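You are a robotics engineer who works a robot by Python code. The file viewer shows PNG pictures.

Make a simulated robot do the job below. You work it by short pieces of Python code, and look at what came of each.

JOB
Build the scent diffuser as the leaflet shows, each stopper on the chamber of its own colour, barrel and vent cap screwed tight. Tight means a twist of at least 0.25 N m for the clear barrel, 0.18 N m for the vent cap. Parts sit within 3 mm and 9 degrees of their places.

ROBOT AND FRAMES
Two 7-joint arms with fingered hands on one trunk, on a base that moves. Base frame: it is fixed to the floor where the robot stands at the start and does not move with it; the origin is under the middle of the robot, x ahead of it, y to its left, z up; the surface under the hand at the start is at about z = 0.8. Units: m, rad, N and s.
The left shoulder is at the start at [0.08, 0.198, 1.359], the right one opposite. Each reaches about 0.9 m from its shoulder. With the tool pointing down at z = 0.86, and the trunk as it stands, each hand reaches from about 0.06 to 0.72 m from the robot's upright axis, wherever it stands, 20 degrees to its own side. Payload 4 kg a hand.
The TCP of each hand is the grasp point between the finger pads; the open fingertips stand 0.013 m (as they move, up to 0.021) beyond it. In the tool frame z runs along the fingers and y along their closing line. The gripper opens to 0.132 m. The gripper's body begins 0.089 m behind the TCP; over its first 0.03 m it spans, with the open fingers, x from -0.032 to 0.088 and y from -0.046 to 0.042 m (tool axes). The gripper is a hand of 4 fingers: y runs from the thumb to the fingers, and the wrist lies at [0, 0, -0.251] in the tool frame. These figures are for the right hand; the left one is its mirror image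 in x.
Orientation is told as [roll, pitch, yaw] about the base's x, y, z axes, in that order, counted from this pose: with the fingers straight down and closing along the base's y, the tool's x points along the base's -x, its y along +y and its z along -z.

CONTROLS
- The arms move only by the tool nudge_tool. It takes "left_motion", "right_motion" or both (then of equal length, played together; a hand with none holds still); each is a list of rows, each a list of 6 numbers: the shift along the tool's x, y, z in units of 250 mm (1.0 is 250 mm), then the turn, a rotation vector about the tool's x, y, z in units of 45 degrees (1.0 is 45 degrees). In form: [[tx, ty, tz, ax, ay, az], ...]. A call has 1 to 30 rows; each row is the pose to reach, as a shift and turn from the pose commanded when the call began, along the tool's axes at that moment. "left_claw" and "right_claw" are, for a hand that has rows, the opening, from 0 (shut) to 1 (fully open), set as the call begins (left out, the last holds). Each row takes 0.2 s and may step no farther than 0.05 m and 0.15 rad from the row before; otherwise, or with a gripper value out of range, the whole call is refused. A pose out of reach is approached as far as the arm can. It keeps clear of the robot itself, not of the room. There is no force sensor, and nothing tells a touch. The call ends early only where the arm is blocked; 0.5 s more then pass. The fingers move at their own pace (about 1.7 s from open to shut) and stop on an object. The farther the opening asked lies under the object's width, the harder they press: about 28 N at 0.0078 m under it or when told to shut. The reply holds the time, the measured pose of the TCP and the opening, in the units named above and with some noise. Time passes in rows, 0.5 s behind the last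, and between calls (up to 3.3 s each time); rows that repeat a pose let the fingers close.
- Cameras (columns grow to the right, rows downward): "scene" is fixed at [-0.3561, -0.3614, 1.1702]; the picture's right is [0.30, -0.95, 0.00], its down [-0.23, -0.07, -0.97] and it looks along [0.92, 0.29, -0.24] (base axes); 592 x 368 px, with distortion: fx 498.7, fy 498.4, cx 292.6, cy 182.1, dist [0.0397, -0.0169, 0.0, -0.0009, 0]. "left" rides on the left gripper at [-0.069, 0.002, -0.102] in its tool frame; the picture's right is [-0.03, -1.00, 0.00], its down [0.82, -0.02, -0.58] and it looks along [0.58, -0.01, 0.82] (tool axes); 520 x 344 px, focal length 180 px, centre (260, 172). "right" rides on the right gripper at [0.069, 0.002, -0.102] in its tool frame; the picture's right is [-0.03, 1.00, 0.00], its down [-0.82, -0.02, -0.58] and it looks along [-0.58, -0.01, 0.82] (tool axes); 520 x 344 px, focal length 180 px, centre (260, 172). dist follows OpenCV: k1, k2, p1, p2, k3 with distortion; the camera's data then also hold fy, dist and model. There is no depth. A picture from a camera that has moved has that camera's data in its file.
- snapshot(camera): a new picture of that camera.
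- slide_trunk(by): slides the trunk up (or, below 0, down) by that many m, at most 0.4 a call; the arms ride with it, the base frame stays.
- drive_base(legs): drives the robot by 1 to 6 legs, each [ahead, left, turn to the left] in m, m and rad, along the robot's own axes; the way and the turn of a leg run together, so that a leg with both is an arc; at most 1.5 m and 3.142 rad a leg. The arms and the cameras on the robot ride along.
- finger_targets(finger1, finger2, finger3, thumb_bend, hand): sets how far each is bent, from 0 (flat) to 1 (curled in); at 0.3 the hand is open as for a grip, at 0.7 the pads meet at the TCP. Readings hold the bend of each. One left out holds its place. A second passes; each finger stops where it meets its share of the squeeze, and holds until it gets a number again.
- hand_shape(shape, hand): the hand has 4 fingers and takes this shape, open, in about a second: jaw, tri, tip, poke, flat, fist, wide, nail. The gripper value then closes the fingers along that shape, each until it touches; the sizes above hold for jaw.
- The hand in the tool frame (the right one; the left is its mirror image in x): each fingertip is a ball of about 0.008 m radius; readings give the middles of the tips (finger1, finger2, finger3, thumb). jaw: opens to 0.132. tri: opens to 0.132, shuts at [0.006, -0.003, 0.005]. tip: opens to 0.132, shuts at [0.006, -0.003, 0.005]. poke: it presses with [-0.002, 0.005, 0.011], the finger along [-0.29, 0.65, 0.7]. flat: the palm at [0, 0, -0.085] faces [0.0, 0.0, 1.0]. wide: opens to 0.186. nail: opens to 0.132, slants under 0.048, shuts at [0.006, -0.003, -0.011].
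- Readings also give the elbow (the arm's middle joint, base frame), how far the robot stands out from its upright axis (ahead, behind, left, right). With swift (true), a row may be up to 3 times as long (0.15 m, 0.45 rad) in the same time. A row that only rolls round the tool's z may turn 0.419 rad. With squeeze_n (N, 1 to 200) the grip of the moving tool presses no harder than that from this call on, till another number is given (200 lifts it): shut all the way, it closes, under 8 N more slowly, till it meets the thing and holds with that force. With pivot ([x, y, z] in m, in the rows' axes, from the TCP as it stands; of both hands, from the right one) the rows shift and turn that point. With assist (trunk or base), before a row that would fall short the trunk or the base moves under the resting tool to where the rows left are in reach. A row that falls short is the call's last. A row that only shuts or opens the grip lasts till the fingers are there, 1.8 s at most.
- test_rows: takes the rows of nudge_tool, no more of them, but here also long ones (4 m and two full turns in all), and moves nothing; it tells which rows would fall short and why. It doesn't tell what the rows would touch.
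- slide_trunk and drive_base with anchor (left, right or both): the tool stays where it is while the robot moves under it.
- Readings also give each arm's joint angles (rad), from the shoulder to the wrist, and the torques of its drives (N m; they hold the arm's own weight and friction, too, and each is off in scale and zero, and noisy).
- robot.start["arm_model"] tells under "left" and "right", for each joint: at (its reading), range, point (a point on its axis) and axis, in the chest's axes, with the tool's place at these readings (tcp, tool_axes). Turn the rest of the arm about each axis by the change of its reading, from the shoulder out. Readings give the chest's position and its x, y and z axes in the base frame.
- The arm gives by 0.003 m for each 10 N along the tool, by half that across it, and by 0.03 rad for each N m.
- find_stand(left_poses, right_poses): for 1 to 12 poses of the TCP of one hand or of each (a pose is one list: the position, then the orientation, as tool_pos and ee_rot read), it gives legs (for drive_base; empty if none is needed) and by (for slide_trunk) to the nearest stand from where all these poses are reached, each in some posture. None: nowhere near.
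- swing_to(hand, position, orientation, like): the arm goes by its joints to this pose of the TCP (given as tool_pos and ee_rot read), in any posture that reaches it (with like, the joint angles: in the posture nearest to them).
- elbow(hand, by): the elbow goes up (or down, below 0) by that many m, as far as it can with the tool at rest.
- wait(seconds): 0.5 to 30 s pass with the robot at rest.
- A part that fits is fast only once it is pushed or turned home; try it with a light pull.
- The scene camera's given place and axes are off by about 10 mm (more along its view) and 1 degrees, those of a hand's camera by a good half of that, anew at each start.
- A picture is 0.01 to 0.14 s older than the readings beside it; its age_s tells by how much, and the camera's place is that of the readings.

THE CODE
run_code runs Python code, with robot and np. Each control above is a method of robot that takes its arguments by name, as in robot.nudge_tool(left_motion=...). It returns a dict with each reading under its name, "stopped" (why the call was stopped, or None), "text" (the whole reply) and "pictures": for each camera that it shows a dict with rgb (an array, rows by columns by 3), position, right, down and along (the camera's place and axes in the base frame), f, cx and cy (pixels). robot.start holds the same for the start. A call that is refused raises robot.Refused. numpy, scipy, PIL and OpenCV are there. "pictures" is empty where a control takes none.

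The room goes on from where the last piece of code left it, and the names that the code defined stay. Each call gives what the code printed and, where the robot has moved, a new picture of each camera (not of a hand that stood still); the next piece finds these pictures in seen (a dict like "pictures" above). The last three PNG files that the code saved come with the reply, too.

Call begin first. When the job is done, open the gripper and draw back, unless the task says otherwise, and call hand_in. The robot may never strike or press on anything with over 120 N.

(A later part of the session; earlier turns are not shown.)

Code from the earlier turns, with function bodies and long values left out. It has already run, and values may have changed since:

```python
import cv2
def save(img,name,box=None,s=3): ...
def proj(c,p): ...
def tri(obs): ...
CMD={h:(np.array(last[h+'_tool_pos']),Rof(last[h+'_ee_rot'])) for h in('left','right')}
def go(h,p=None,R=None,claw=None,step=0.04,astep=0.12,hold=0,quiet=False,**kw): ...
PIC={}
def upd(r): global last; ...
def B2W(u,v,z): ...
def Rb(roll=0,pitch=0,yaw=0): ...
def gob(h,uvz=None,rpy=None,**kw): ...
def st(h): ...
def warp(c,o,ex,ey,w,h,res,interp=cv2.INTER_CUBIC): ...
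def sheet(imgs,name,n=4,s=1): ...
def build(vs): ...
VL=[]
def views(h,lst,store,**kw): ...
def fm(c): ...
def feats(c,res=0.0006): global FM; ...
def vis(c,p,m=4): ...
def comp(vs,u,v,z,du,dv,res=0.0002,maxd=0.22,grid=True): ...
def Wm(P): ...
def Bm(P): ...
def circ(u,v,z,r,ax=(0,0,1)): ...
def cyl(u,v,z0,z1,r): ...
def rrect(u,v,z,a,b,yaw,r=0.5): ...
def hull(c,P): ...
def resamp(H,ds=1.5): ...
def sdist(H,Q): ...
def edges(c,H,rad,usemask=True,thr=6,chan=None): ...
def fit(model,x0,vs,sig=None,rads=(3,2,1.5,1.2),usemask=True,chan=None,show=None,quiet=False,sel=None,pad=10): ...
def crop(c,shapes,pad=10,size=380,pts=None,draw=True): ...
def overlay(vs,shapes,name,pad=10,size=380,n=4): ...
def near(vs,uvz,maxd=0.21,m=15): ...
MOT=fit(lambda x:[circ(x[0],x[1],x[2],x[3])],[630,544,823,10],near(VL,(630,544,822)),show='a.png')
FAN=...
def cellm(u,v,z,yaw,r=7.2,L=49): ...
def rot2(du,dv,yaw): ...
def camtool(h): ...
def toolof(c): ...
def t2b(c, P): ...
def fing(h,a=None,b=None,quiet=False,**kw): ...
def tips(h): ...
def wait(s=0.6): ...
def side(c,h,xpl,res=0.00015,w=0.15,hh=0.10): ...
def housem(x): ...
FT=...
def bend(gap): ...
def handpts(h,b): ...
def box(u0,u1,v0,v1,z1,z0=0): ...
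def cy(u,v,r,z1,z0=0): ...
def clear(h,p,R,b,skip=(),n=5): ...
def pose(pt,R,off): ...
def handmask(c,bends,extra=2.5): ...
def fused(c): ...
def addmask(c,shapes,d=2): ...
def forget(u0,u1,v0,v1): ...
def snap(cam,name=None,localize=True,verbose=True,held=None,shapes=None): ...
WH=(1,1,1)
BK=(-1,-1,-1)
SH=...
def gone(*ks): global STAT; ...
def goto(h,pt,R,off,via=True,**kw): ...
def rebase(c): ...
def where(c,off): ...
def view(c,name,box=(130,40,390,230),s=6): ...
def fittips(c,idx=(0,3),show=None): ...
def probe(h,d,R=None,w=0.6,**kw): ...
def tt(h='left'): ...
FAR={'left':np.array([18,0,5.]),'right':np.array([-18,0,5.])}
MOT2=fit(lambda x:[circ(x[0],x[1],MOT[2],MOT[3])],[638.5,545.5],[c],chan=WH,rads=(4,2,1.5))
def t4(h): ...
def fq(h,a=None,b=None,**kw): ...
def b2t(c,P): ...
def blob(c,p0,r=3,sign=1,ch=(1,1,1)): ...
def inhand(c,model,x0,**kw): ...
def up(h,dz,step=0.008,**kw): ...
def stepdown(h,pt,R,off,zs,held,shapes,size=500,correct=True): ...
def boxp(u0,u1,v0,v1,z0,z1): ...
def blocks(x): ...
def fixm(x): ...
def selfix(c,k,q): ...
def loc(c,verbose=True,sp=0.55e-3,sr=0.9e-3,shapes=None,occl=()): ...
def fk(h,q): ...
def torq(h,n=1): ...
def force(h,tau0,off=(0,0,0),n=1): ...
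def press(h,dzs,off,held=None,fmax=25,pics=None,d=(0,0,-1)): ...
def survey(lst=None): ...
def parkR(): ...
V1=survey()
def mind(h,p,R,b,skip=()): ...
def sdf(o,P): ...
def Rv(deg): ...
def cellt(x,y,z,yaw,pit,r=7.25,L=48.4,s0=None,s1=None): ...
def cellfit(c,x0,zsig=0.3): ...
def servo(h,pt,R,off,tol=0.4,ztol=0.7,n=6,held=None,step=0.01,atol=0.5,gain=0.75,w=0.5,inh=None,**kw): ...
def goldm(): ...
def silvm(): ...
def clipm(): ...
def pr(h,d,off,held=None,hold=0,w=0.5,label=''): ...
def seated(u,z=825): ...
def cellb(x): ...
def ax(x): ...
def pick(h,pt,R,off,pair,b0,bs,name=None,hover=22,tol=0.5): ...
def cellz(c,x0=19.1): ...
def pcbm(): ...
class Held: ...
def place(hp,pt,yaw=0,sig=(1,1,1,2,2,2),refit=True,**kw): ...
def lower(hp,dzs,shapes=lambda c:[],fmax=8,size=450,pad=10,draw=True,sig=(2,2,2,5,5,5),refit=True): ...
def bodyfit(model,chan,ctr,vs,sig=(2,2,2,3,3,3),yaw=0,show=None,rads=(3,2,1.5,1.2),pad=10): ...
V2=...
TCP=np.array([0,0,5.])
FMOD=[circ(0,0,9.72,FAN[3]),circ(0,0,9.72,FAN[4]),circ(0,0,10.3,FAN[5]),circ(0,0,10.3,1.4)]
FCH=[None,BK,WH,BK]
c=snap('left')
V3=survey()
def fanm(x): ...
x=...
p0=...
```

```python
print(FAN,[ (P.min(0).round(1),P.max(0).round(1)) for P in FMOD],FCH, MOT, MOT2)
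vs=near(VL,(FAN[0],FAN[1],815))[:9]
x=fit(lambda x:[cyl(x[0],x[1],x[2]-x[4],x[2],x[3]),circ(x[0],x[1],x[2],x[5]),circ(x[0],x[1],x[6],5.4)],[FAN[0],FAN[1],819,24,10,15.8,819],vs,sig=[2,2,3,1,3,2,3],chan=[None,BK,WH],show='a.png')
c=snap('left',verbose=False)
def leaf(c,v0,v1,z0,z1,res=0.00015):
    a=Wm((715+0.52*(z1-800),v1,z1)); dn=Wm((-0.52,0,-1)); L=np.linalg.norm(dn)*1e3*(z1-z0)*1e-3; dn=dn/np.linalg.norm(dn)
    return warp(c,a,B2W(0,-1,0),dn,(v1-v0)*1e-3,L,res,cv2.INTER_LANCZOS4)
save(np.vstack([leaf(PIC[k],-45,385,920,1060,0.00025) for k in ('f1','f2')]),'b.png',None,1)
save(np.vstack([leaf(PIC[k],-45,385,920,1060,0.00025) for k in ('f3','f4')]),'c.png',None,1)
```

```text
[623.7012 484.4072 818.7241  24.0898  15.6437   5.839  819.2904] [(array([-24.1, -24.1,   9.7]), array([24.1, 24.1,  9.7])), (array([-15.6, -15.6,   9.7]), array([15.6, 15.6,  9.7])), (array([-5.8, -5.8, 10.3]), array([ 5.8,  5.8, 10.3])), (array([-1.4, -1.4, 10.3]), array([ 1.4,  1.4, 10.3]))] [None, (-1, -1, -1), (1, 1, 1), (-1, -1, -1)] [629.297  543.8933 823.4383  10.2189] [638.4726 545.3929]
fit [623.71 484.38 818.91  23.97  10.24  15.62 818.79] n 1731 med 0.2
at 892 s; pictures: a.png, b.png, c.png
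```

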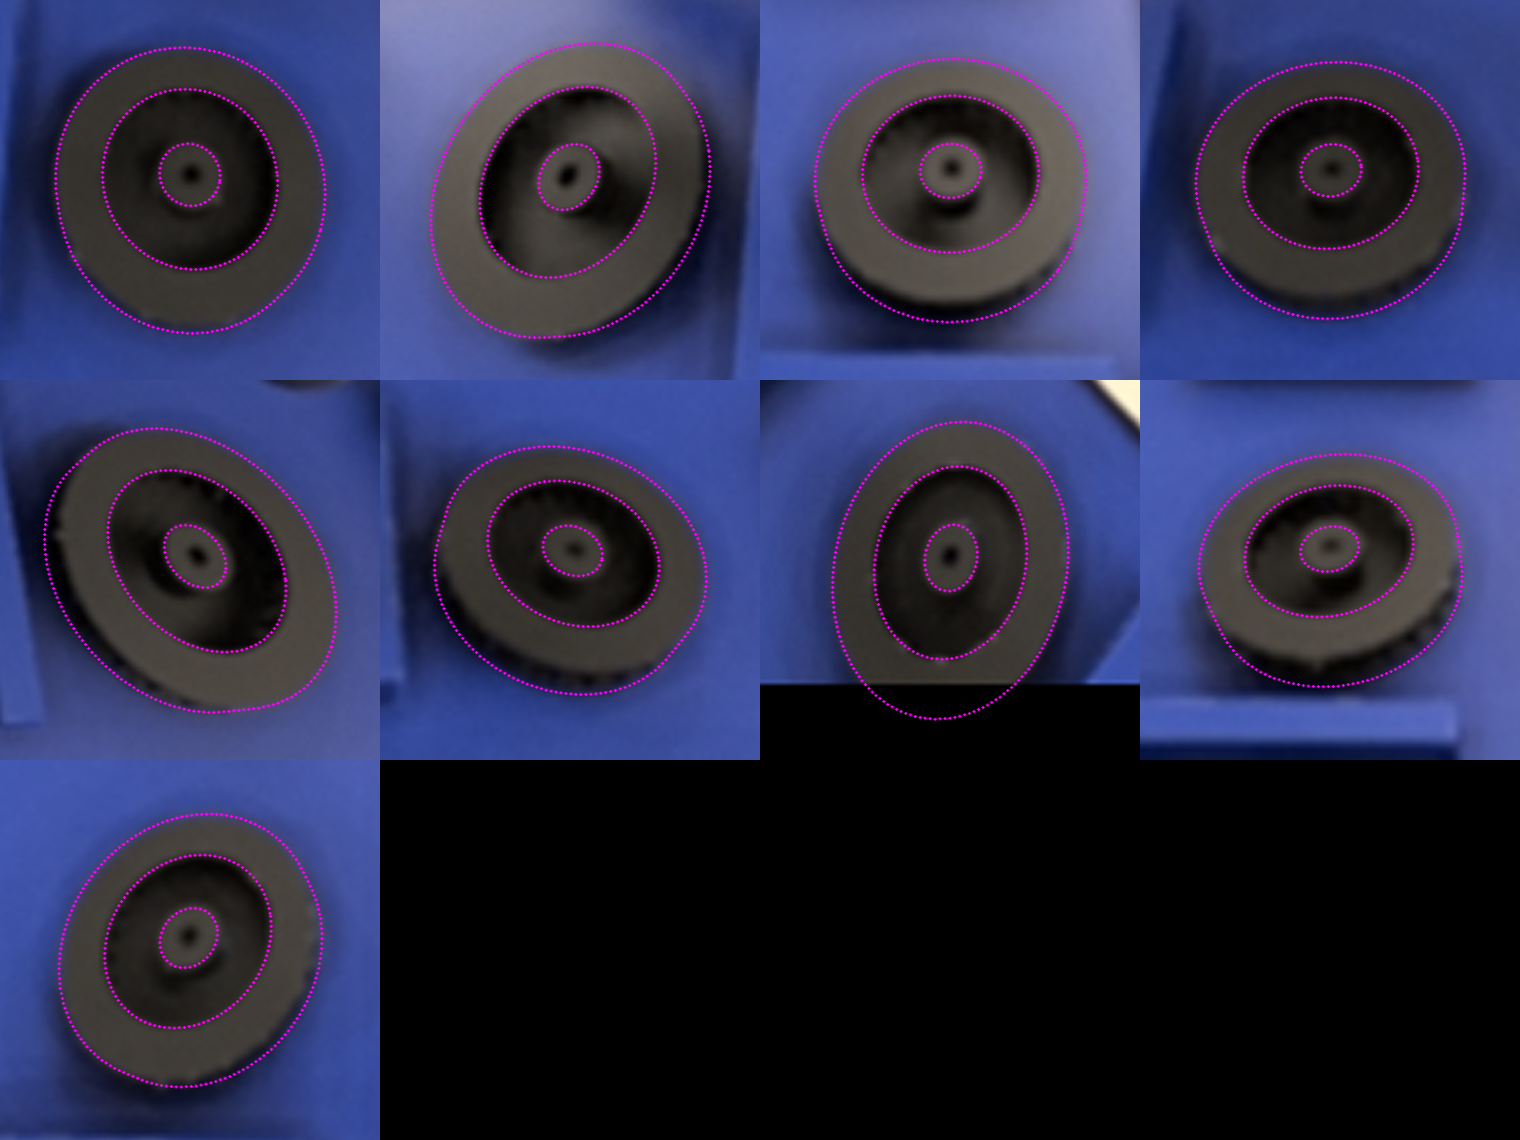

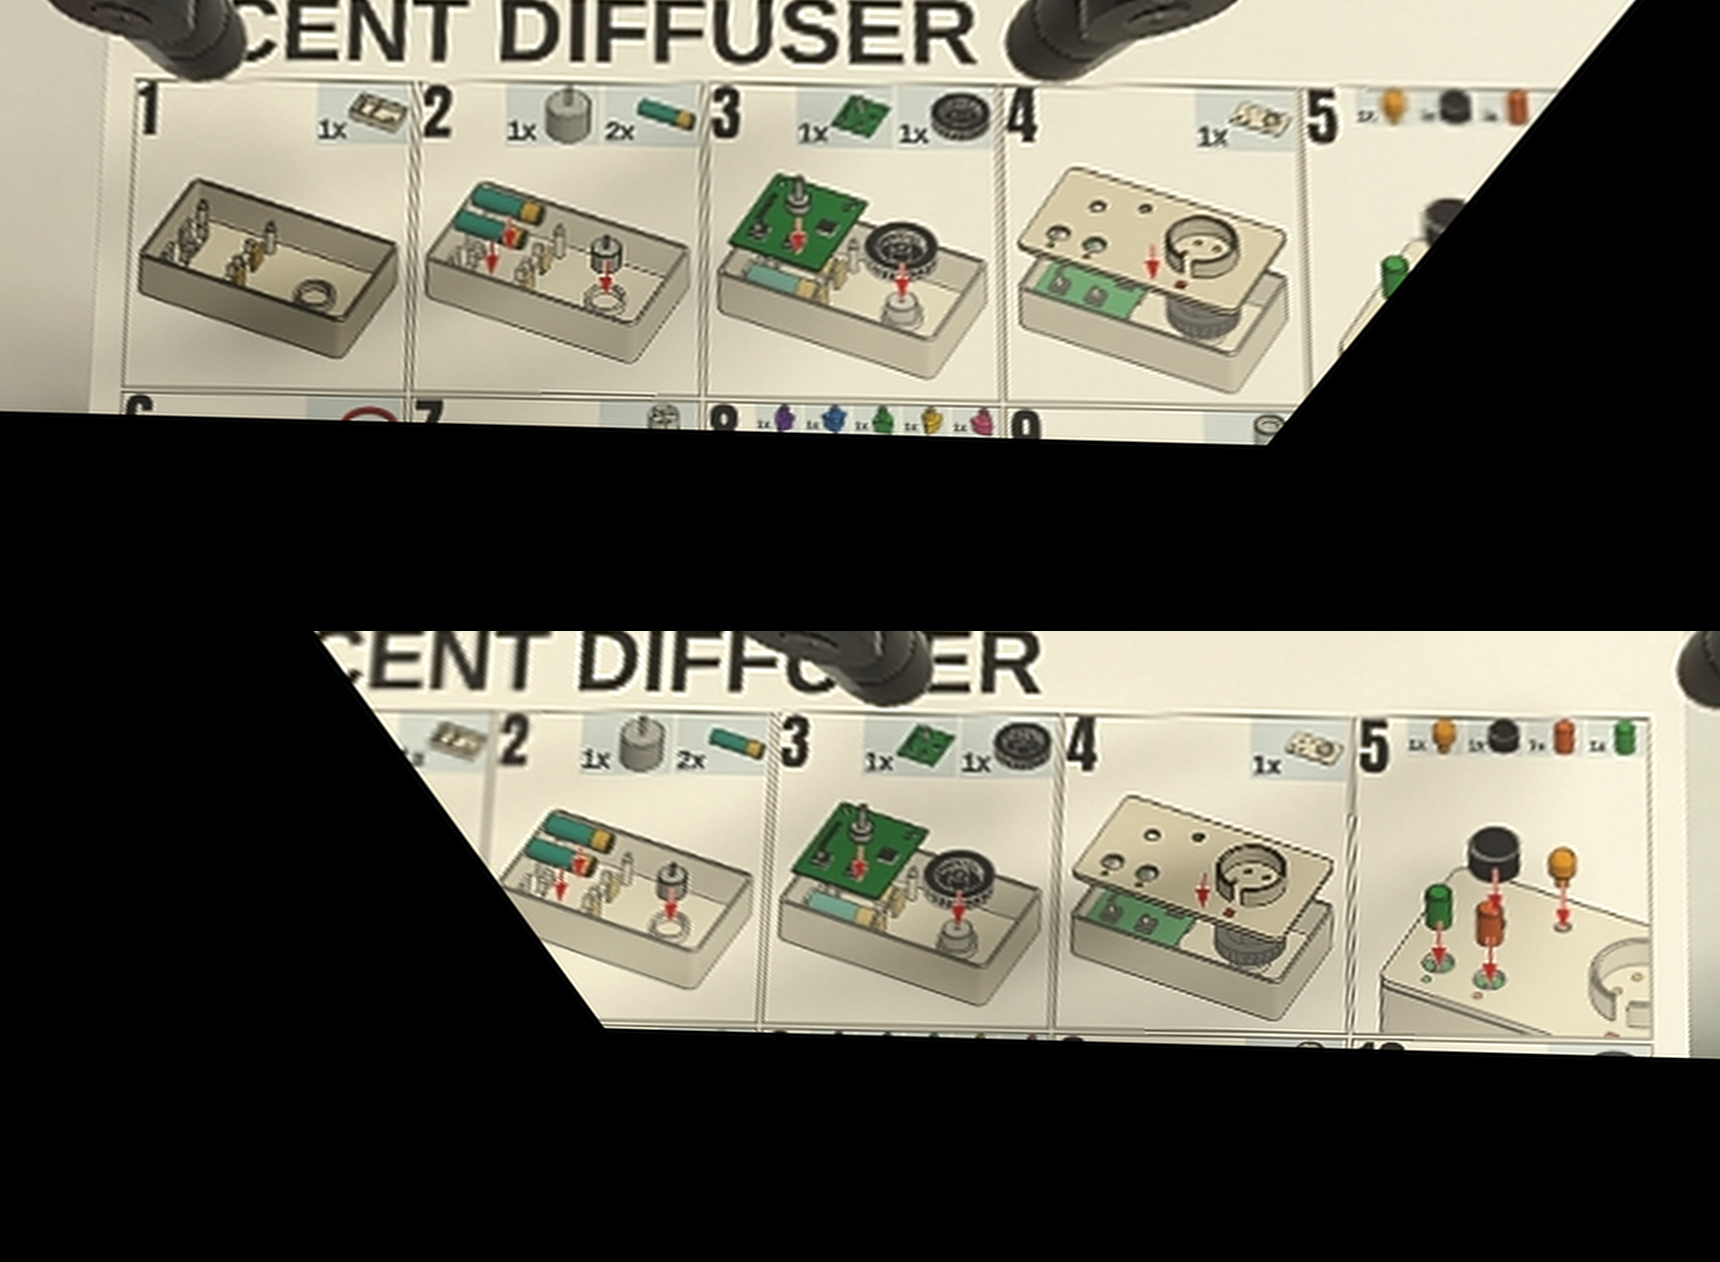

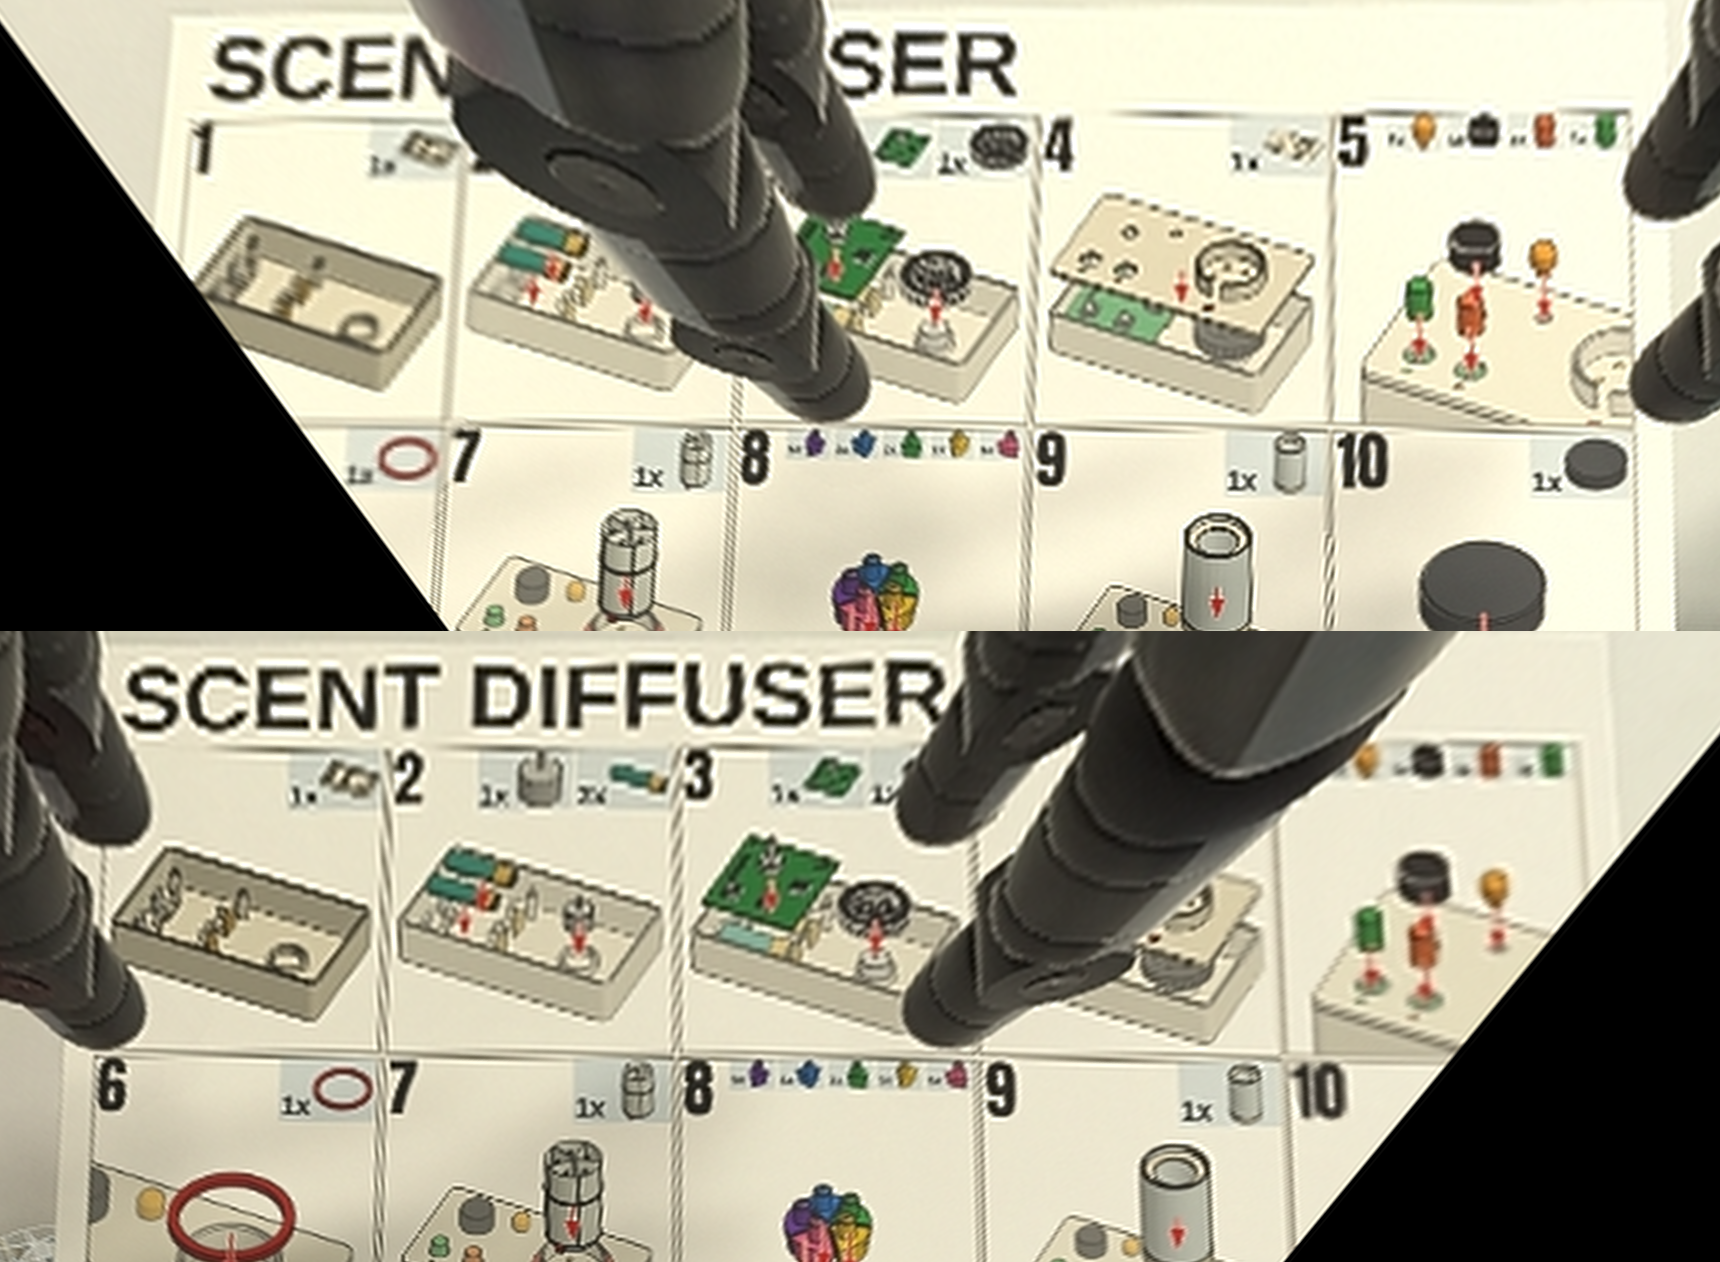

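```python
gob('right',(0.53,0.15,0.97),(0,0,0),quiet=True)
r=upd(robot.hand_shape(shape='poke',hand='right')); wait(1); t4('right')
gob('right',(0.5177,0.21,0.90),(0,0,0))
wait(0.5); c=snap('right'); t4('right'); view(c,'a.png',(100,20,420,260),4)
```

```text
[0.81, 0.81, 0.81, 0.31] [[18.4, 10.5, -33.0], [-18.5, 10.9, -33.7], [-18.7, -10.6, -33.4], [0.6, -0.2, 4.6]] gaps near 27.0 far 5.5
right uvz [0.5154 0.2091 0.9006] rpy [-0.4 -0.1  0.1] w 0.0 err mm [-2.3 -0.9  0.6] deg [-0.4 -0.1  0.1] q [-0.48 -0.04  0.57  1.4   2.16  2.48  1.07]
loc right pts 46 / 62 edges 427 / 577 shift [ 0.7 -0.4 -0.7] [ 0.7 -0.4  0.1]
    [0.8, 0.81, 0.81, 0.31] [[18.4, 10.5, -33.0], [-18.5, 10.9, -33.7], [-18.7, -10.6, -33.4], [0.6, -0.2, 4.6]] gaps near 27.0 far 5.5
at 898 s; pictures: scene, right, a.png
```

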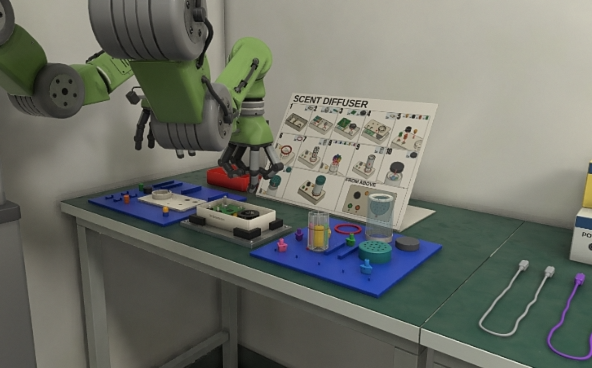

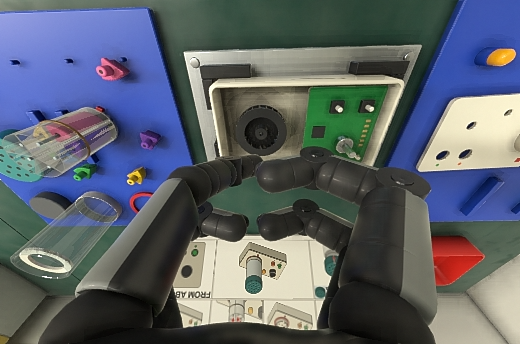

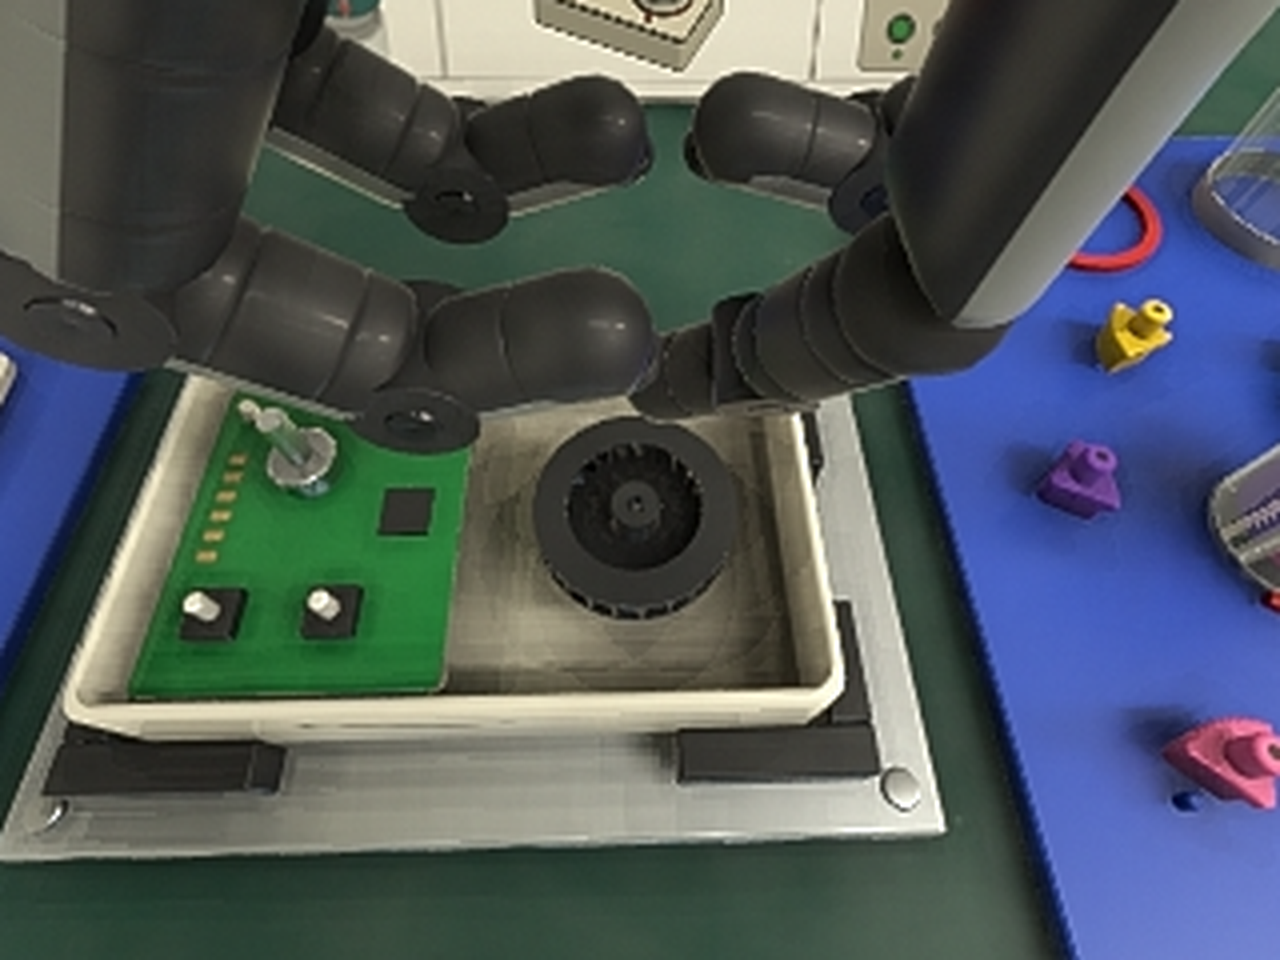

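```python
POKE=np.array([0.,0.,4.6]); R=Rb(0,0,0)
def fanz(c):
    c2={**c}; c2['fm']=np.zeros_like(c['fm'])
    def sel(c,k,q): return q[:,1]<proj(c,Wm((525,214.7,843))).ravel()[1]
    return fit(lambda x:[cyl(x[0],x[1],x[2]-9.6,x[2],23.85),circ(x[0],x[1],x[2],15.8)],[515.6,214.75,843],[c2],sig=[0.15,0.15,4],chan=[BK,BK],sel=sel,quiet=True)
print(fanz(c))
c=servo('right',(515.6,214.7,860),R,POKE,tol=0.5,n=4,step=0.01); print(fanz(c))
tau0=torq('right',2); p0,R=CMD['right']; ims=[]
for dz in [4,6,8,10,12,14,16]:
    r=go('right',p0-[0,0,dz*1e-3],R,step=0.002,quiet=True); wait(0.5)
    c=snap('right',verbose=False); F=force('right',tau0,POKE)
    print(dz,'tip',np.round(where(c,c['tips'][3]),1),'tool tip',np.round(c['tips'][3],1),'defl',np.round(Bm(toolof(c)[0]-CMD['right'][0]),1),'F',np.round(F,0),'fan',np.round(fanz(c),1))
    ims.append(crop(c,[cyl(515.6,214.75,833.6,843.5,23.85)],size=450))
    if np.linalg.norm(F)>14 or abs(c['tips'][3][1])>3: break
sheet(ims,'a.png',4)
```

```text
[515.6703 214.7663 844.037 ]
  servo err [-0.6  -0.91 -0.42] [-0.25 -0.12  0.01]
  servo err [-0.57 -0.88 -0.44] [-0.26 -0.11  0.02]
  servo err [ 0.46 -0.31  0.  ] [-0.27 -0.11  0.06]
[515.6238 214.7647 843.7416]
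4 tip [516.1 215.4 855.7] tool tip [ 0.6 -0.2  4.6] defl [ 0.9  1.1 -0.3] F [-0.  0. -0.] fan [515.5 214.6 843.4]
6 tip [516.3 215.4 853.8] tool tip [ 0.6 -0.2  4.6] defl [ 1.   1.1 -0.2] F [-0. -0. -0.] fan [515.6 214.7 843.4]
8 tip [516.1 217.5 853.2] tool tip [0.7 1.3 4.6] defl [1.  1.7 1.2] F [ 1. -0.  3.] fan [515.6 214.9 843.7]
10 tip [516.6 217.5 853.2] tool tip [0.7 1.3 4.6] defl [1.5 1.7 3.2] F [-1. -1.  7.] fan [515.6 214.9 844.3]
12 tip [518.3 217.  851.9] tool tip [-0.2  0.3  5.3] defl [2.2 2.1 4.6] F [-1. -1.  9.] fan [515.6 214.8 845.9]
14 tip [518.1 217.9 851.7] tool tip [0.6 1.  5.2] defl [2.8 2.3 6.3] F [-1. -1. 14.] fan [515.6 214.7 843.7]
16 tip [518.1 215.5 852.6] tool tip [ 0.4 -1.   4.3] defl [2.6 1.9 8.3] F [-2. -2. 17.] fan [515.6 215.  847.4]
at 911 s; pictures: scene, right, a.png
```

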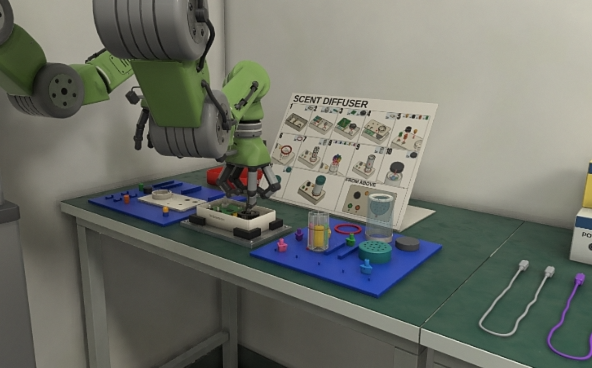

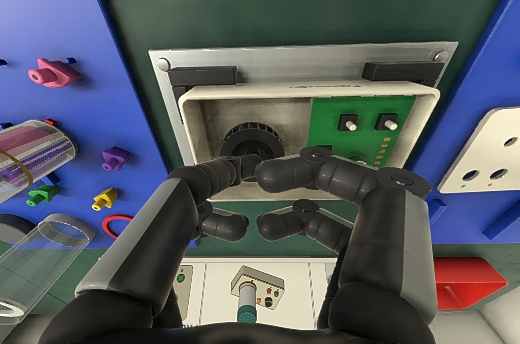

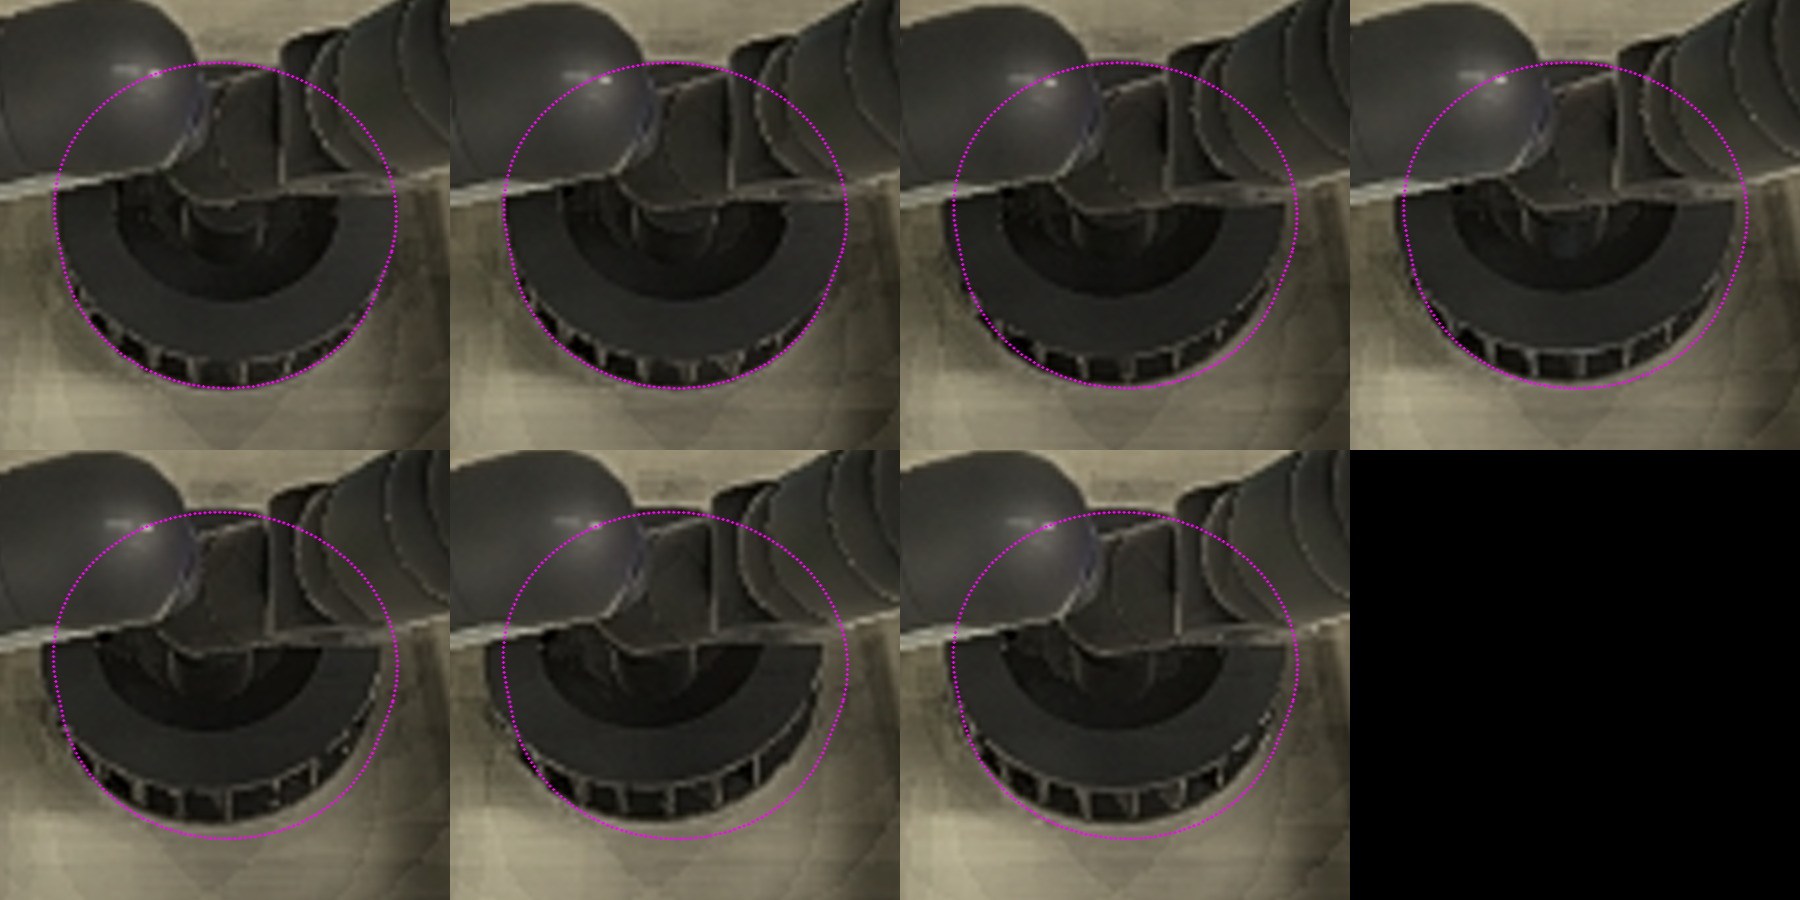

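```python
up('right',16,0.003); up('right',35)
r=upd(robot.hand_shape(shape='jaw',hand='right')); wait(1); t4('right')
V4=[]; rim=SH.pop('rim',None); views('right',[((0.55,0.25,0.90),(0,10,0)),((0.56,0.215,0.89),(0,0,0)),((0.49,0.215,0.90),(0,0,0))],V4,verbose=False); SH['rim']=rim
FM2=[cyl(0,0,-9.6,0,23.85),circ(0,0,0,15.8),circ(0,0,0,5.4)]
xb=bodyfit(FM2,[BK,BK,WH],(515.6,214.75,843),V4,show='a.png')
xb=bodyfit(FM2,[BK,BK,WH],(515.6,214.75,843),V3)
```

```text
[0.3, 0.3, 0.3, 0.3] [[18.4, 74.3, 4.4], [-17.4, 72.6, 4.3], [-18.3, -73.6, 5.5], [18.4, -73.8, 6.4]] gaps near 132.1 far 130.2
right uvz [0.4928 0.2186 0.9022] rpy [ 0.1 -0.2  0.1] w 0.1315 err mm [2.8 3.6 2.2] deg [ 0.1 -0.2  0.1] q [-0.53 -0.1   0.57  1.47  2.15  2.51  1.09]
fit [515.84 215.45 843.35   0.08  -0.29  -0.81] n 580 med 0.16
fit [515.59 214.73 843.79   0.39  -0.3   -1.54] n 601 med 0.18
at 921 s; pictures: scene, right, a.png
```

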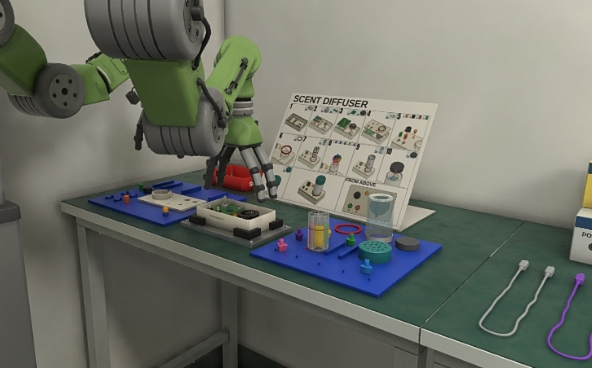

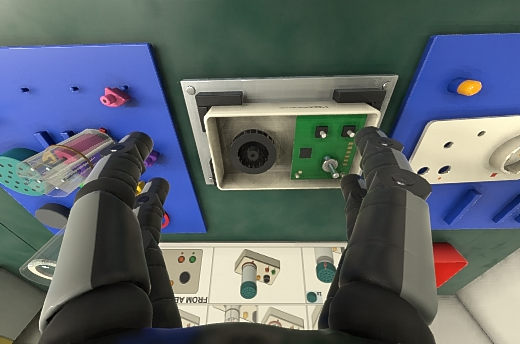

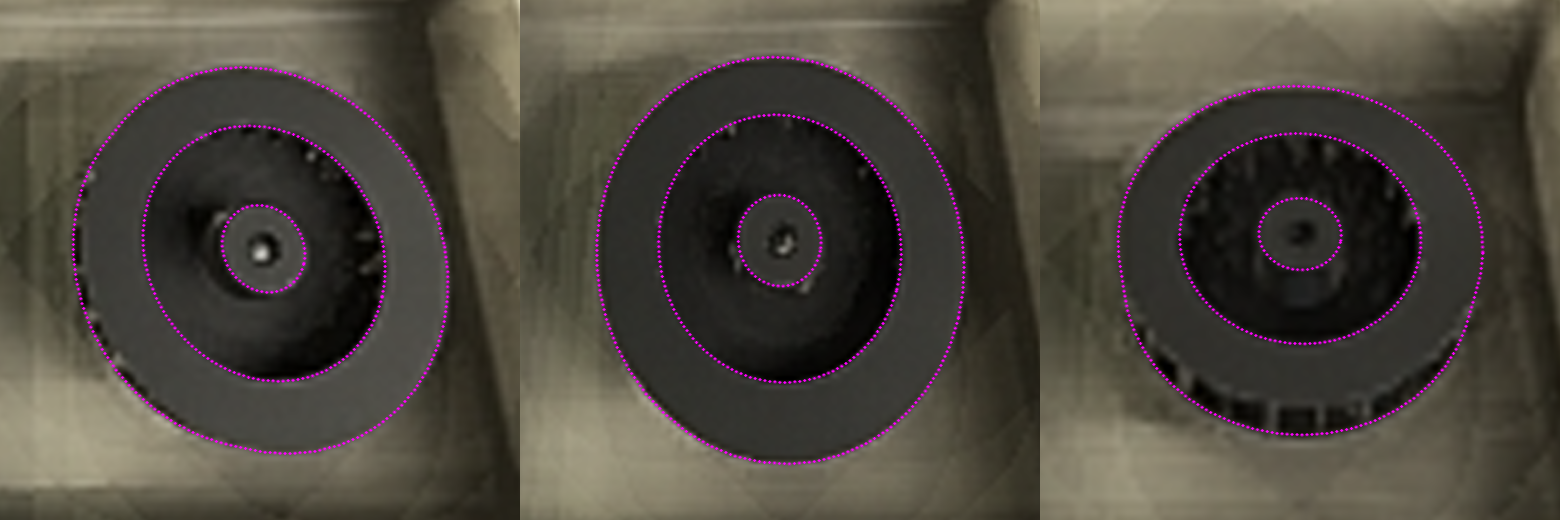

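```python
R=Rb(0,0,0); pt=(515.8,215.4,839.5)
for b in (0.54,0.56,0.59): print(b,mind('right',*pose(pt,R,TCP),[b]*4,skip=('motor',)))
fing('right',0.55,0.55,quiet=True); wait(0.8); t4('right')
goto('right',(pt[0],pt[1],880),R,TCP,step=0.02)
c=servo('right',(pt[0],pt[1],860),R,TCP,tol=0.8,ztol=1.5,n=3)
view(c,'a.png',(130,40,390,230),5)
```

```text
0.54 (-7.7, 'wR', 'f3d')
0.56 (-5.3, 'wR', 'f3d')
0.59 (-1.9, 'wR', 'f3d')
    [0.55, 0.55, 0.55, 0.55] [[17.7, 34.4, 4.5], [-17.5, 33.2, 4.9], [-18.1, -32.0, 5.4], [17.7, -33.3, 4.7]] gaps near 51.7 far 49.2
  servo err [1.15 0.46 0.24] [ 0.02 -0.26  0.13]
  servo err [-0.21  1.05  0.27] [-0.03 -0.22  0.14]
  servo err [-0.89  0.36 -0.31] [-0.02 -0.21  0.13]
at 928 s; pictures: scene, right, a.png
```

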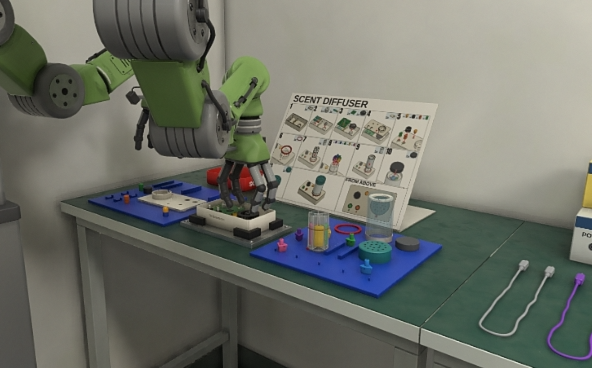

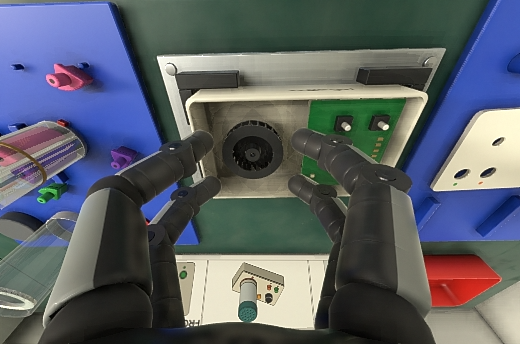

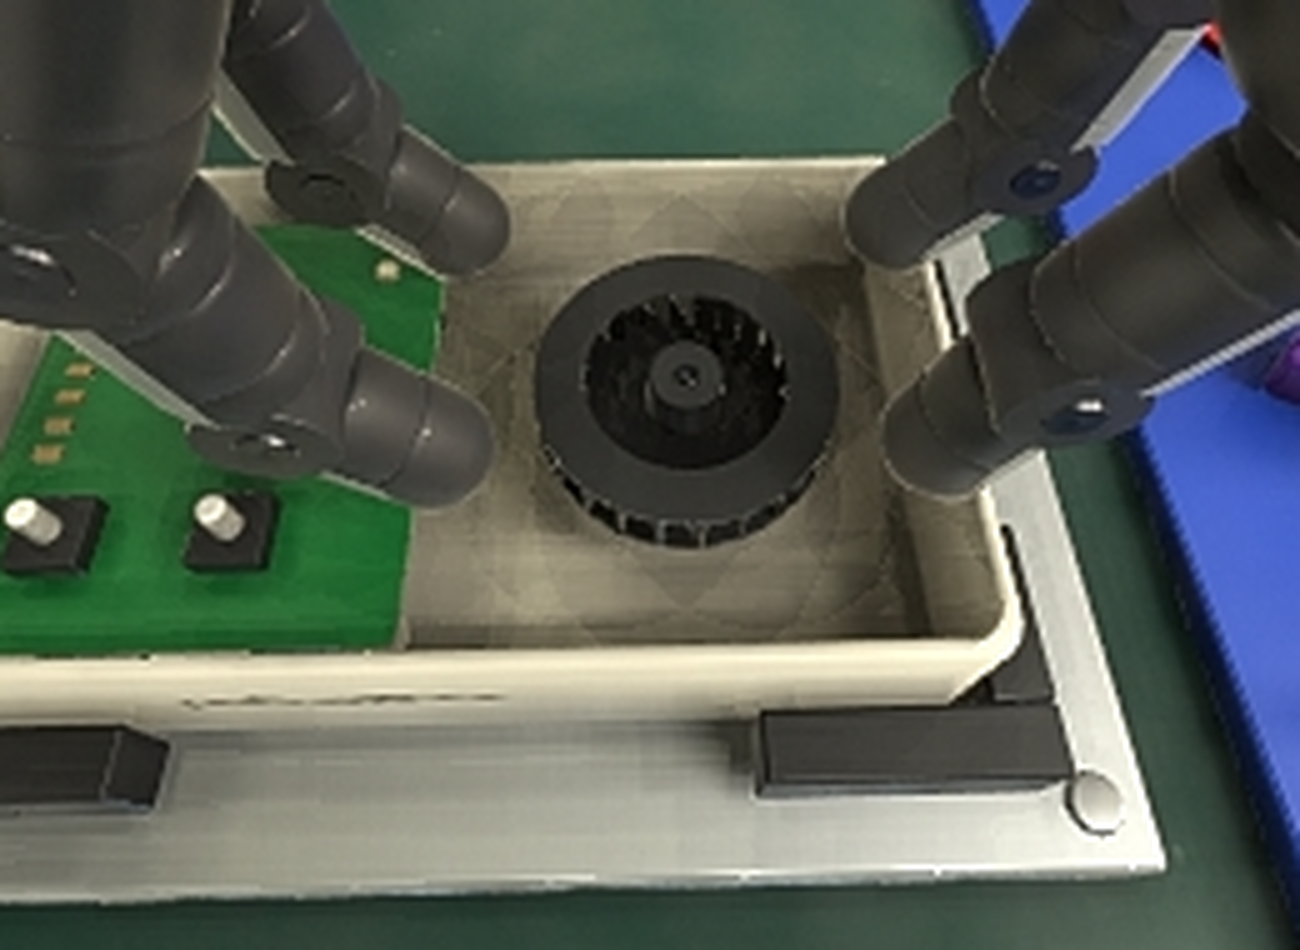

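```python
for yaw in (0,30,45,60,90,120,135):
    print(yaw,[(z,b,mind('right',*pose((515.8,215.4,z),Rb(0,0,yaw),TCP),[b]*4,skip=('motor',))[0]) for z in (840,842,843.5) for b in (0.575,0.59)])
print(FT)
```

```text
0 [(840, 0.575, -3.2), (840, 0.59, -1.5), (842, 0.575, -2.0), (842, 0.59, -0.3), (843.5, 0.575, -1.1), (843.5, 0.59, 0.6)]
30 [(840, 0.575, -5.2), (840, 0.59, -3.3), (842, 0.575, -4.4), (842, 0.59, -2.5), (843.5, 0.575, -3.8), (843.5, 0.59, -1.9)]
45 [(840, 0.575, -4.2), (840, 0.59, -2.8), (842, 0.575, -3.3), (842, 0.59, -1.8), (843.5, 0.575, -2.7), (843.5, 0.59, -1.2)]
60 [(840, 0.575, -5.6), (840, 0.59, -4.1), (842, 0.575, -4.5), (842, 0.59, -2.9), (843.5, 0.575, -3.7), (843.5, 0.59, -2.1)]
90 [(840, 0.575, -2.2), (840, 0.59, -0.6), (842, 0.575, -1.0), (842, 0.59, 0.7), (843.5, 0.575, -0.1), (843.5, 0.59, 1.7)]
120 [(840, 0.575, -4.8), (840, 0.59, -3.2), (842, 0.575, -3.7), (842, 0.59, -2.0), (843.5, 0.575, -2.8), (843.5, 0.59, -1.2)]
135 [(840, 0.575, -5.2), (840, 0.59, -3.9), (842, 0.575, -4.3), (842, 0.59, -2.9), (843.5, 0.575, -3.6), (843.5, 0.59, -2.1)]
{0: [(68, -57), (91, -33), (103, -13)], 0.15: [(65, -53), (85, -25), (90, -3)], 0.3: [(63, -52), (74, -18), (74.2, 5)], 0.45: [(60, -50), (59, -15), (49.4, 5)], 0.55: [(53, -46), (46, -13), (32.8, 5)], 0.64: [(45, -43), (33, -11), (17.9, 5)], 0.7: [(39, -42), (24, -11), (8, 5)]}
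at 928 s; pictures: none, as the robot has not moved
```

```python
up('right',35,0.02)
R=Rb(0,0,90); pt=(515.8,215.4,842.5)
goto('right',(pt[0],pt[1],895),R,TCP)
fq('right',0.57,0.57); fq('right',0.58,0.58)
c=servo('right',(pt[0],pt[1],858),R,TCP,tol=0.5,ztol=1.5,n=4)
c=servo('right',pt,R,TCP,tol=0.5,ztol=0.8,n=3,step=0.004); t4('right')
print(np.round(t2b(c,c['tips']),1))
view(c,'a.png',(130,40,390,230),5)
```

```text
[0.56, 0.56, 0.56, 0.56] [[18.1, 31.5, 5.3], [-17.8, 31.3, 4.6], [-18.0, -32.1, 6.1], [18.4, -31.3, 6.3]] gaps near 46.8 far 47.4
    [0.57, 0.57, 0.57, 0.57] [[18.4, 29.4, 5.1], [-18.2, 29.8, 5.2], [-17.3, -29.7, 6.7], [18.0, -29.6, 6.6]] gaps near 43.0 far 43.5
  servo err [-0.25  1.62 -0.67] [ 0.21 -0.05 -0.17]
  servo err [-0.4   0.13 -0.33] [ 0.23 -0.09 -0.18]
  servo err [0.73 0.1  1.11] [ 0.16 -0.1  -0.16]
  servo err [0.48 0.07 0.67] [ 0.44 -0.17 -0.1 ]
    [0.57, 0.57, 0.58, 0.57] [[18.0, 28.5, 5.4], [-17.3, 28.7, 6.8], [-17.8, -28.2, 6.4], [18.0, -29.6, 6.6]] gaps near 42.1 far 40.9
[[487.8 197.5 842.5]
 [487.6 232.8 841.4]
 [544.5 233.2 842. ]
 [545.9 197.4 841.5]]
at 940 s; pictures: scene, right, a.png
```

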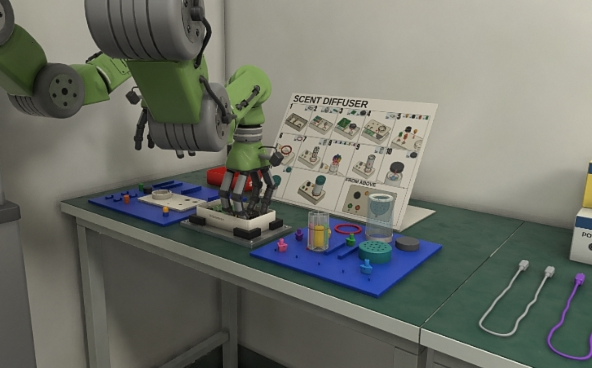

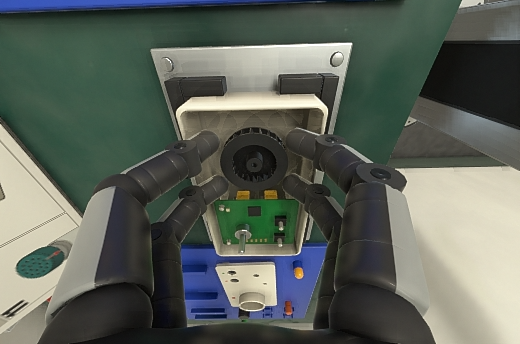

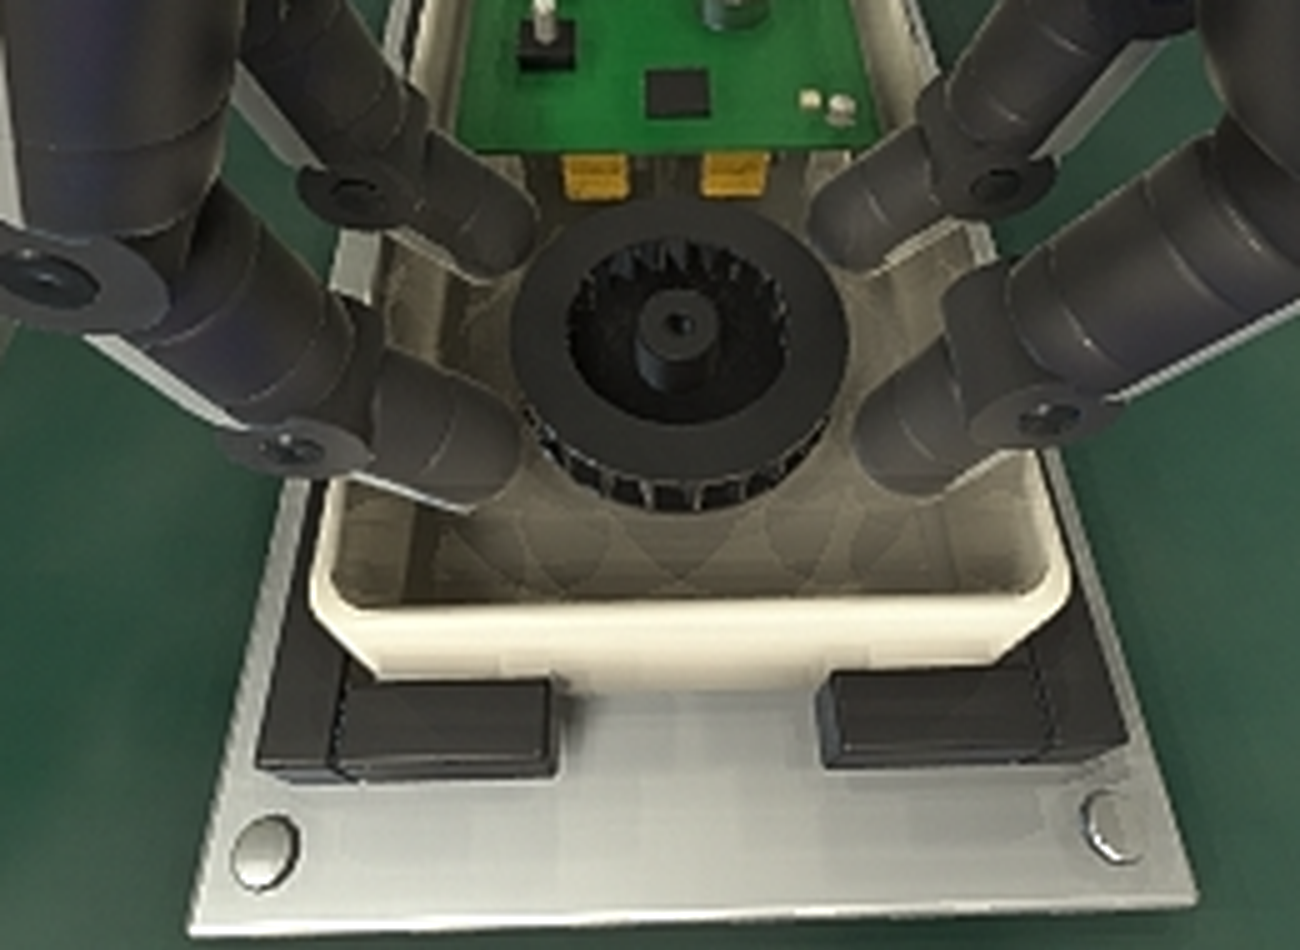

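```python
for b in (0.592,0.603,0.614): fq('right',b,b)
c0=snap('right',verbose=False,shapes=[SH[k] for k in SH if k!='rim'])
tau0=torq('right',2); p0,R=CMD['right']; cs=[c0]
for dz in [1,2,3]:
    go('right',p0+[0,0,dz*1e-3],R,step=0.002,quiet=True); wait(0.5)
    c=snap('right',verbose=False,shapes=[SH[k] for k in SH if k!='rim']); cs.append(c)
    print(dz,np.round(where(c,TCP),1),np.round(force('right',tau0,TCP),1),np.round(fit(lambda x:[circ(x[0],x[1],x[2],15.8)],[515.8,215.4,843.5+dz/2],[c],sig=[1,1,3],chan=BK,quiet=True),1))
def rimfit(c): 
    P=SH['rim'][0]; ce=P.mean(0)
    return bodyfit([P-ce],SH['rim'][1],ce,[c],sig=(1,1,2,2,1,1))
for c in cs: rimfit(c)
sheet([crop(c,[SH['rim'][0]],size=800,pad=5) for c in cs],'a.png',2)
```

```text
[0.58, 0.58, 0.6, 0.59] [[18.4, 28.5, 3.1], [-17.9, 27.0, 5.6], [-18.1, -25.2, 5.2], [18.0, -25.6, 5.8]] gaps near 38.2 far 36.2
    [0.6, 0.59, 0.59, 0.61] [[17.5, 25.9, 6.8], [-18.5, 25.7, 3.8], [-18.0, -25.6, 5.4], [17.6, -23.5, 5.3]] gaps near 33.4 far 35.3
    [0.61, 0.6, 0.6, 0.6] [[17.4, 23.3, 4.8], [-17.8, 22.5, 8.7], [-17.5, -23.0, 7.0], [18.5, -22.7, 4.7]] gaps near 30.0 far 29.5
1 [516.1 214.1 842. ] [ 1.2 -1.7 -3.1] [514.9 215.6 842.7]
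2 [515.5 214.7 844.8] [ 1.  -2.2  2.2] [514.4 215.5 842.3]
3 [515.2 215.2 845.1] [ 1.5 -3.1  1.2] [514.3 215.5 842.9]
fit [514.83 251.01 845.81   0.04  -0.22  -0.02] n 154 med 0.21
fit [515.03 250.87 845.91   0.09   0.39   0.03] n 160 med 0.16
fit [515.03 250.97 845.89   0.01   0.34  -0.01] n 240 med 0.17
fit [514.88 250.91 845.9    0.1   -0.02  -0.  ] n 220 med 0.2
at 947 s; pictures: scene, right, a.png
```

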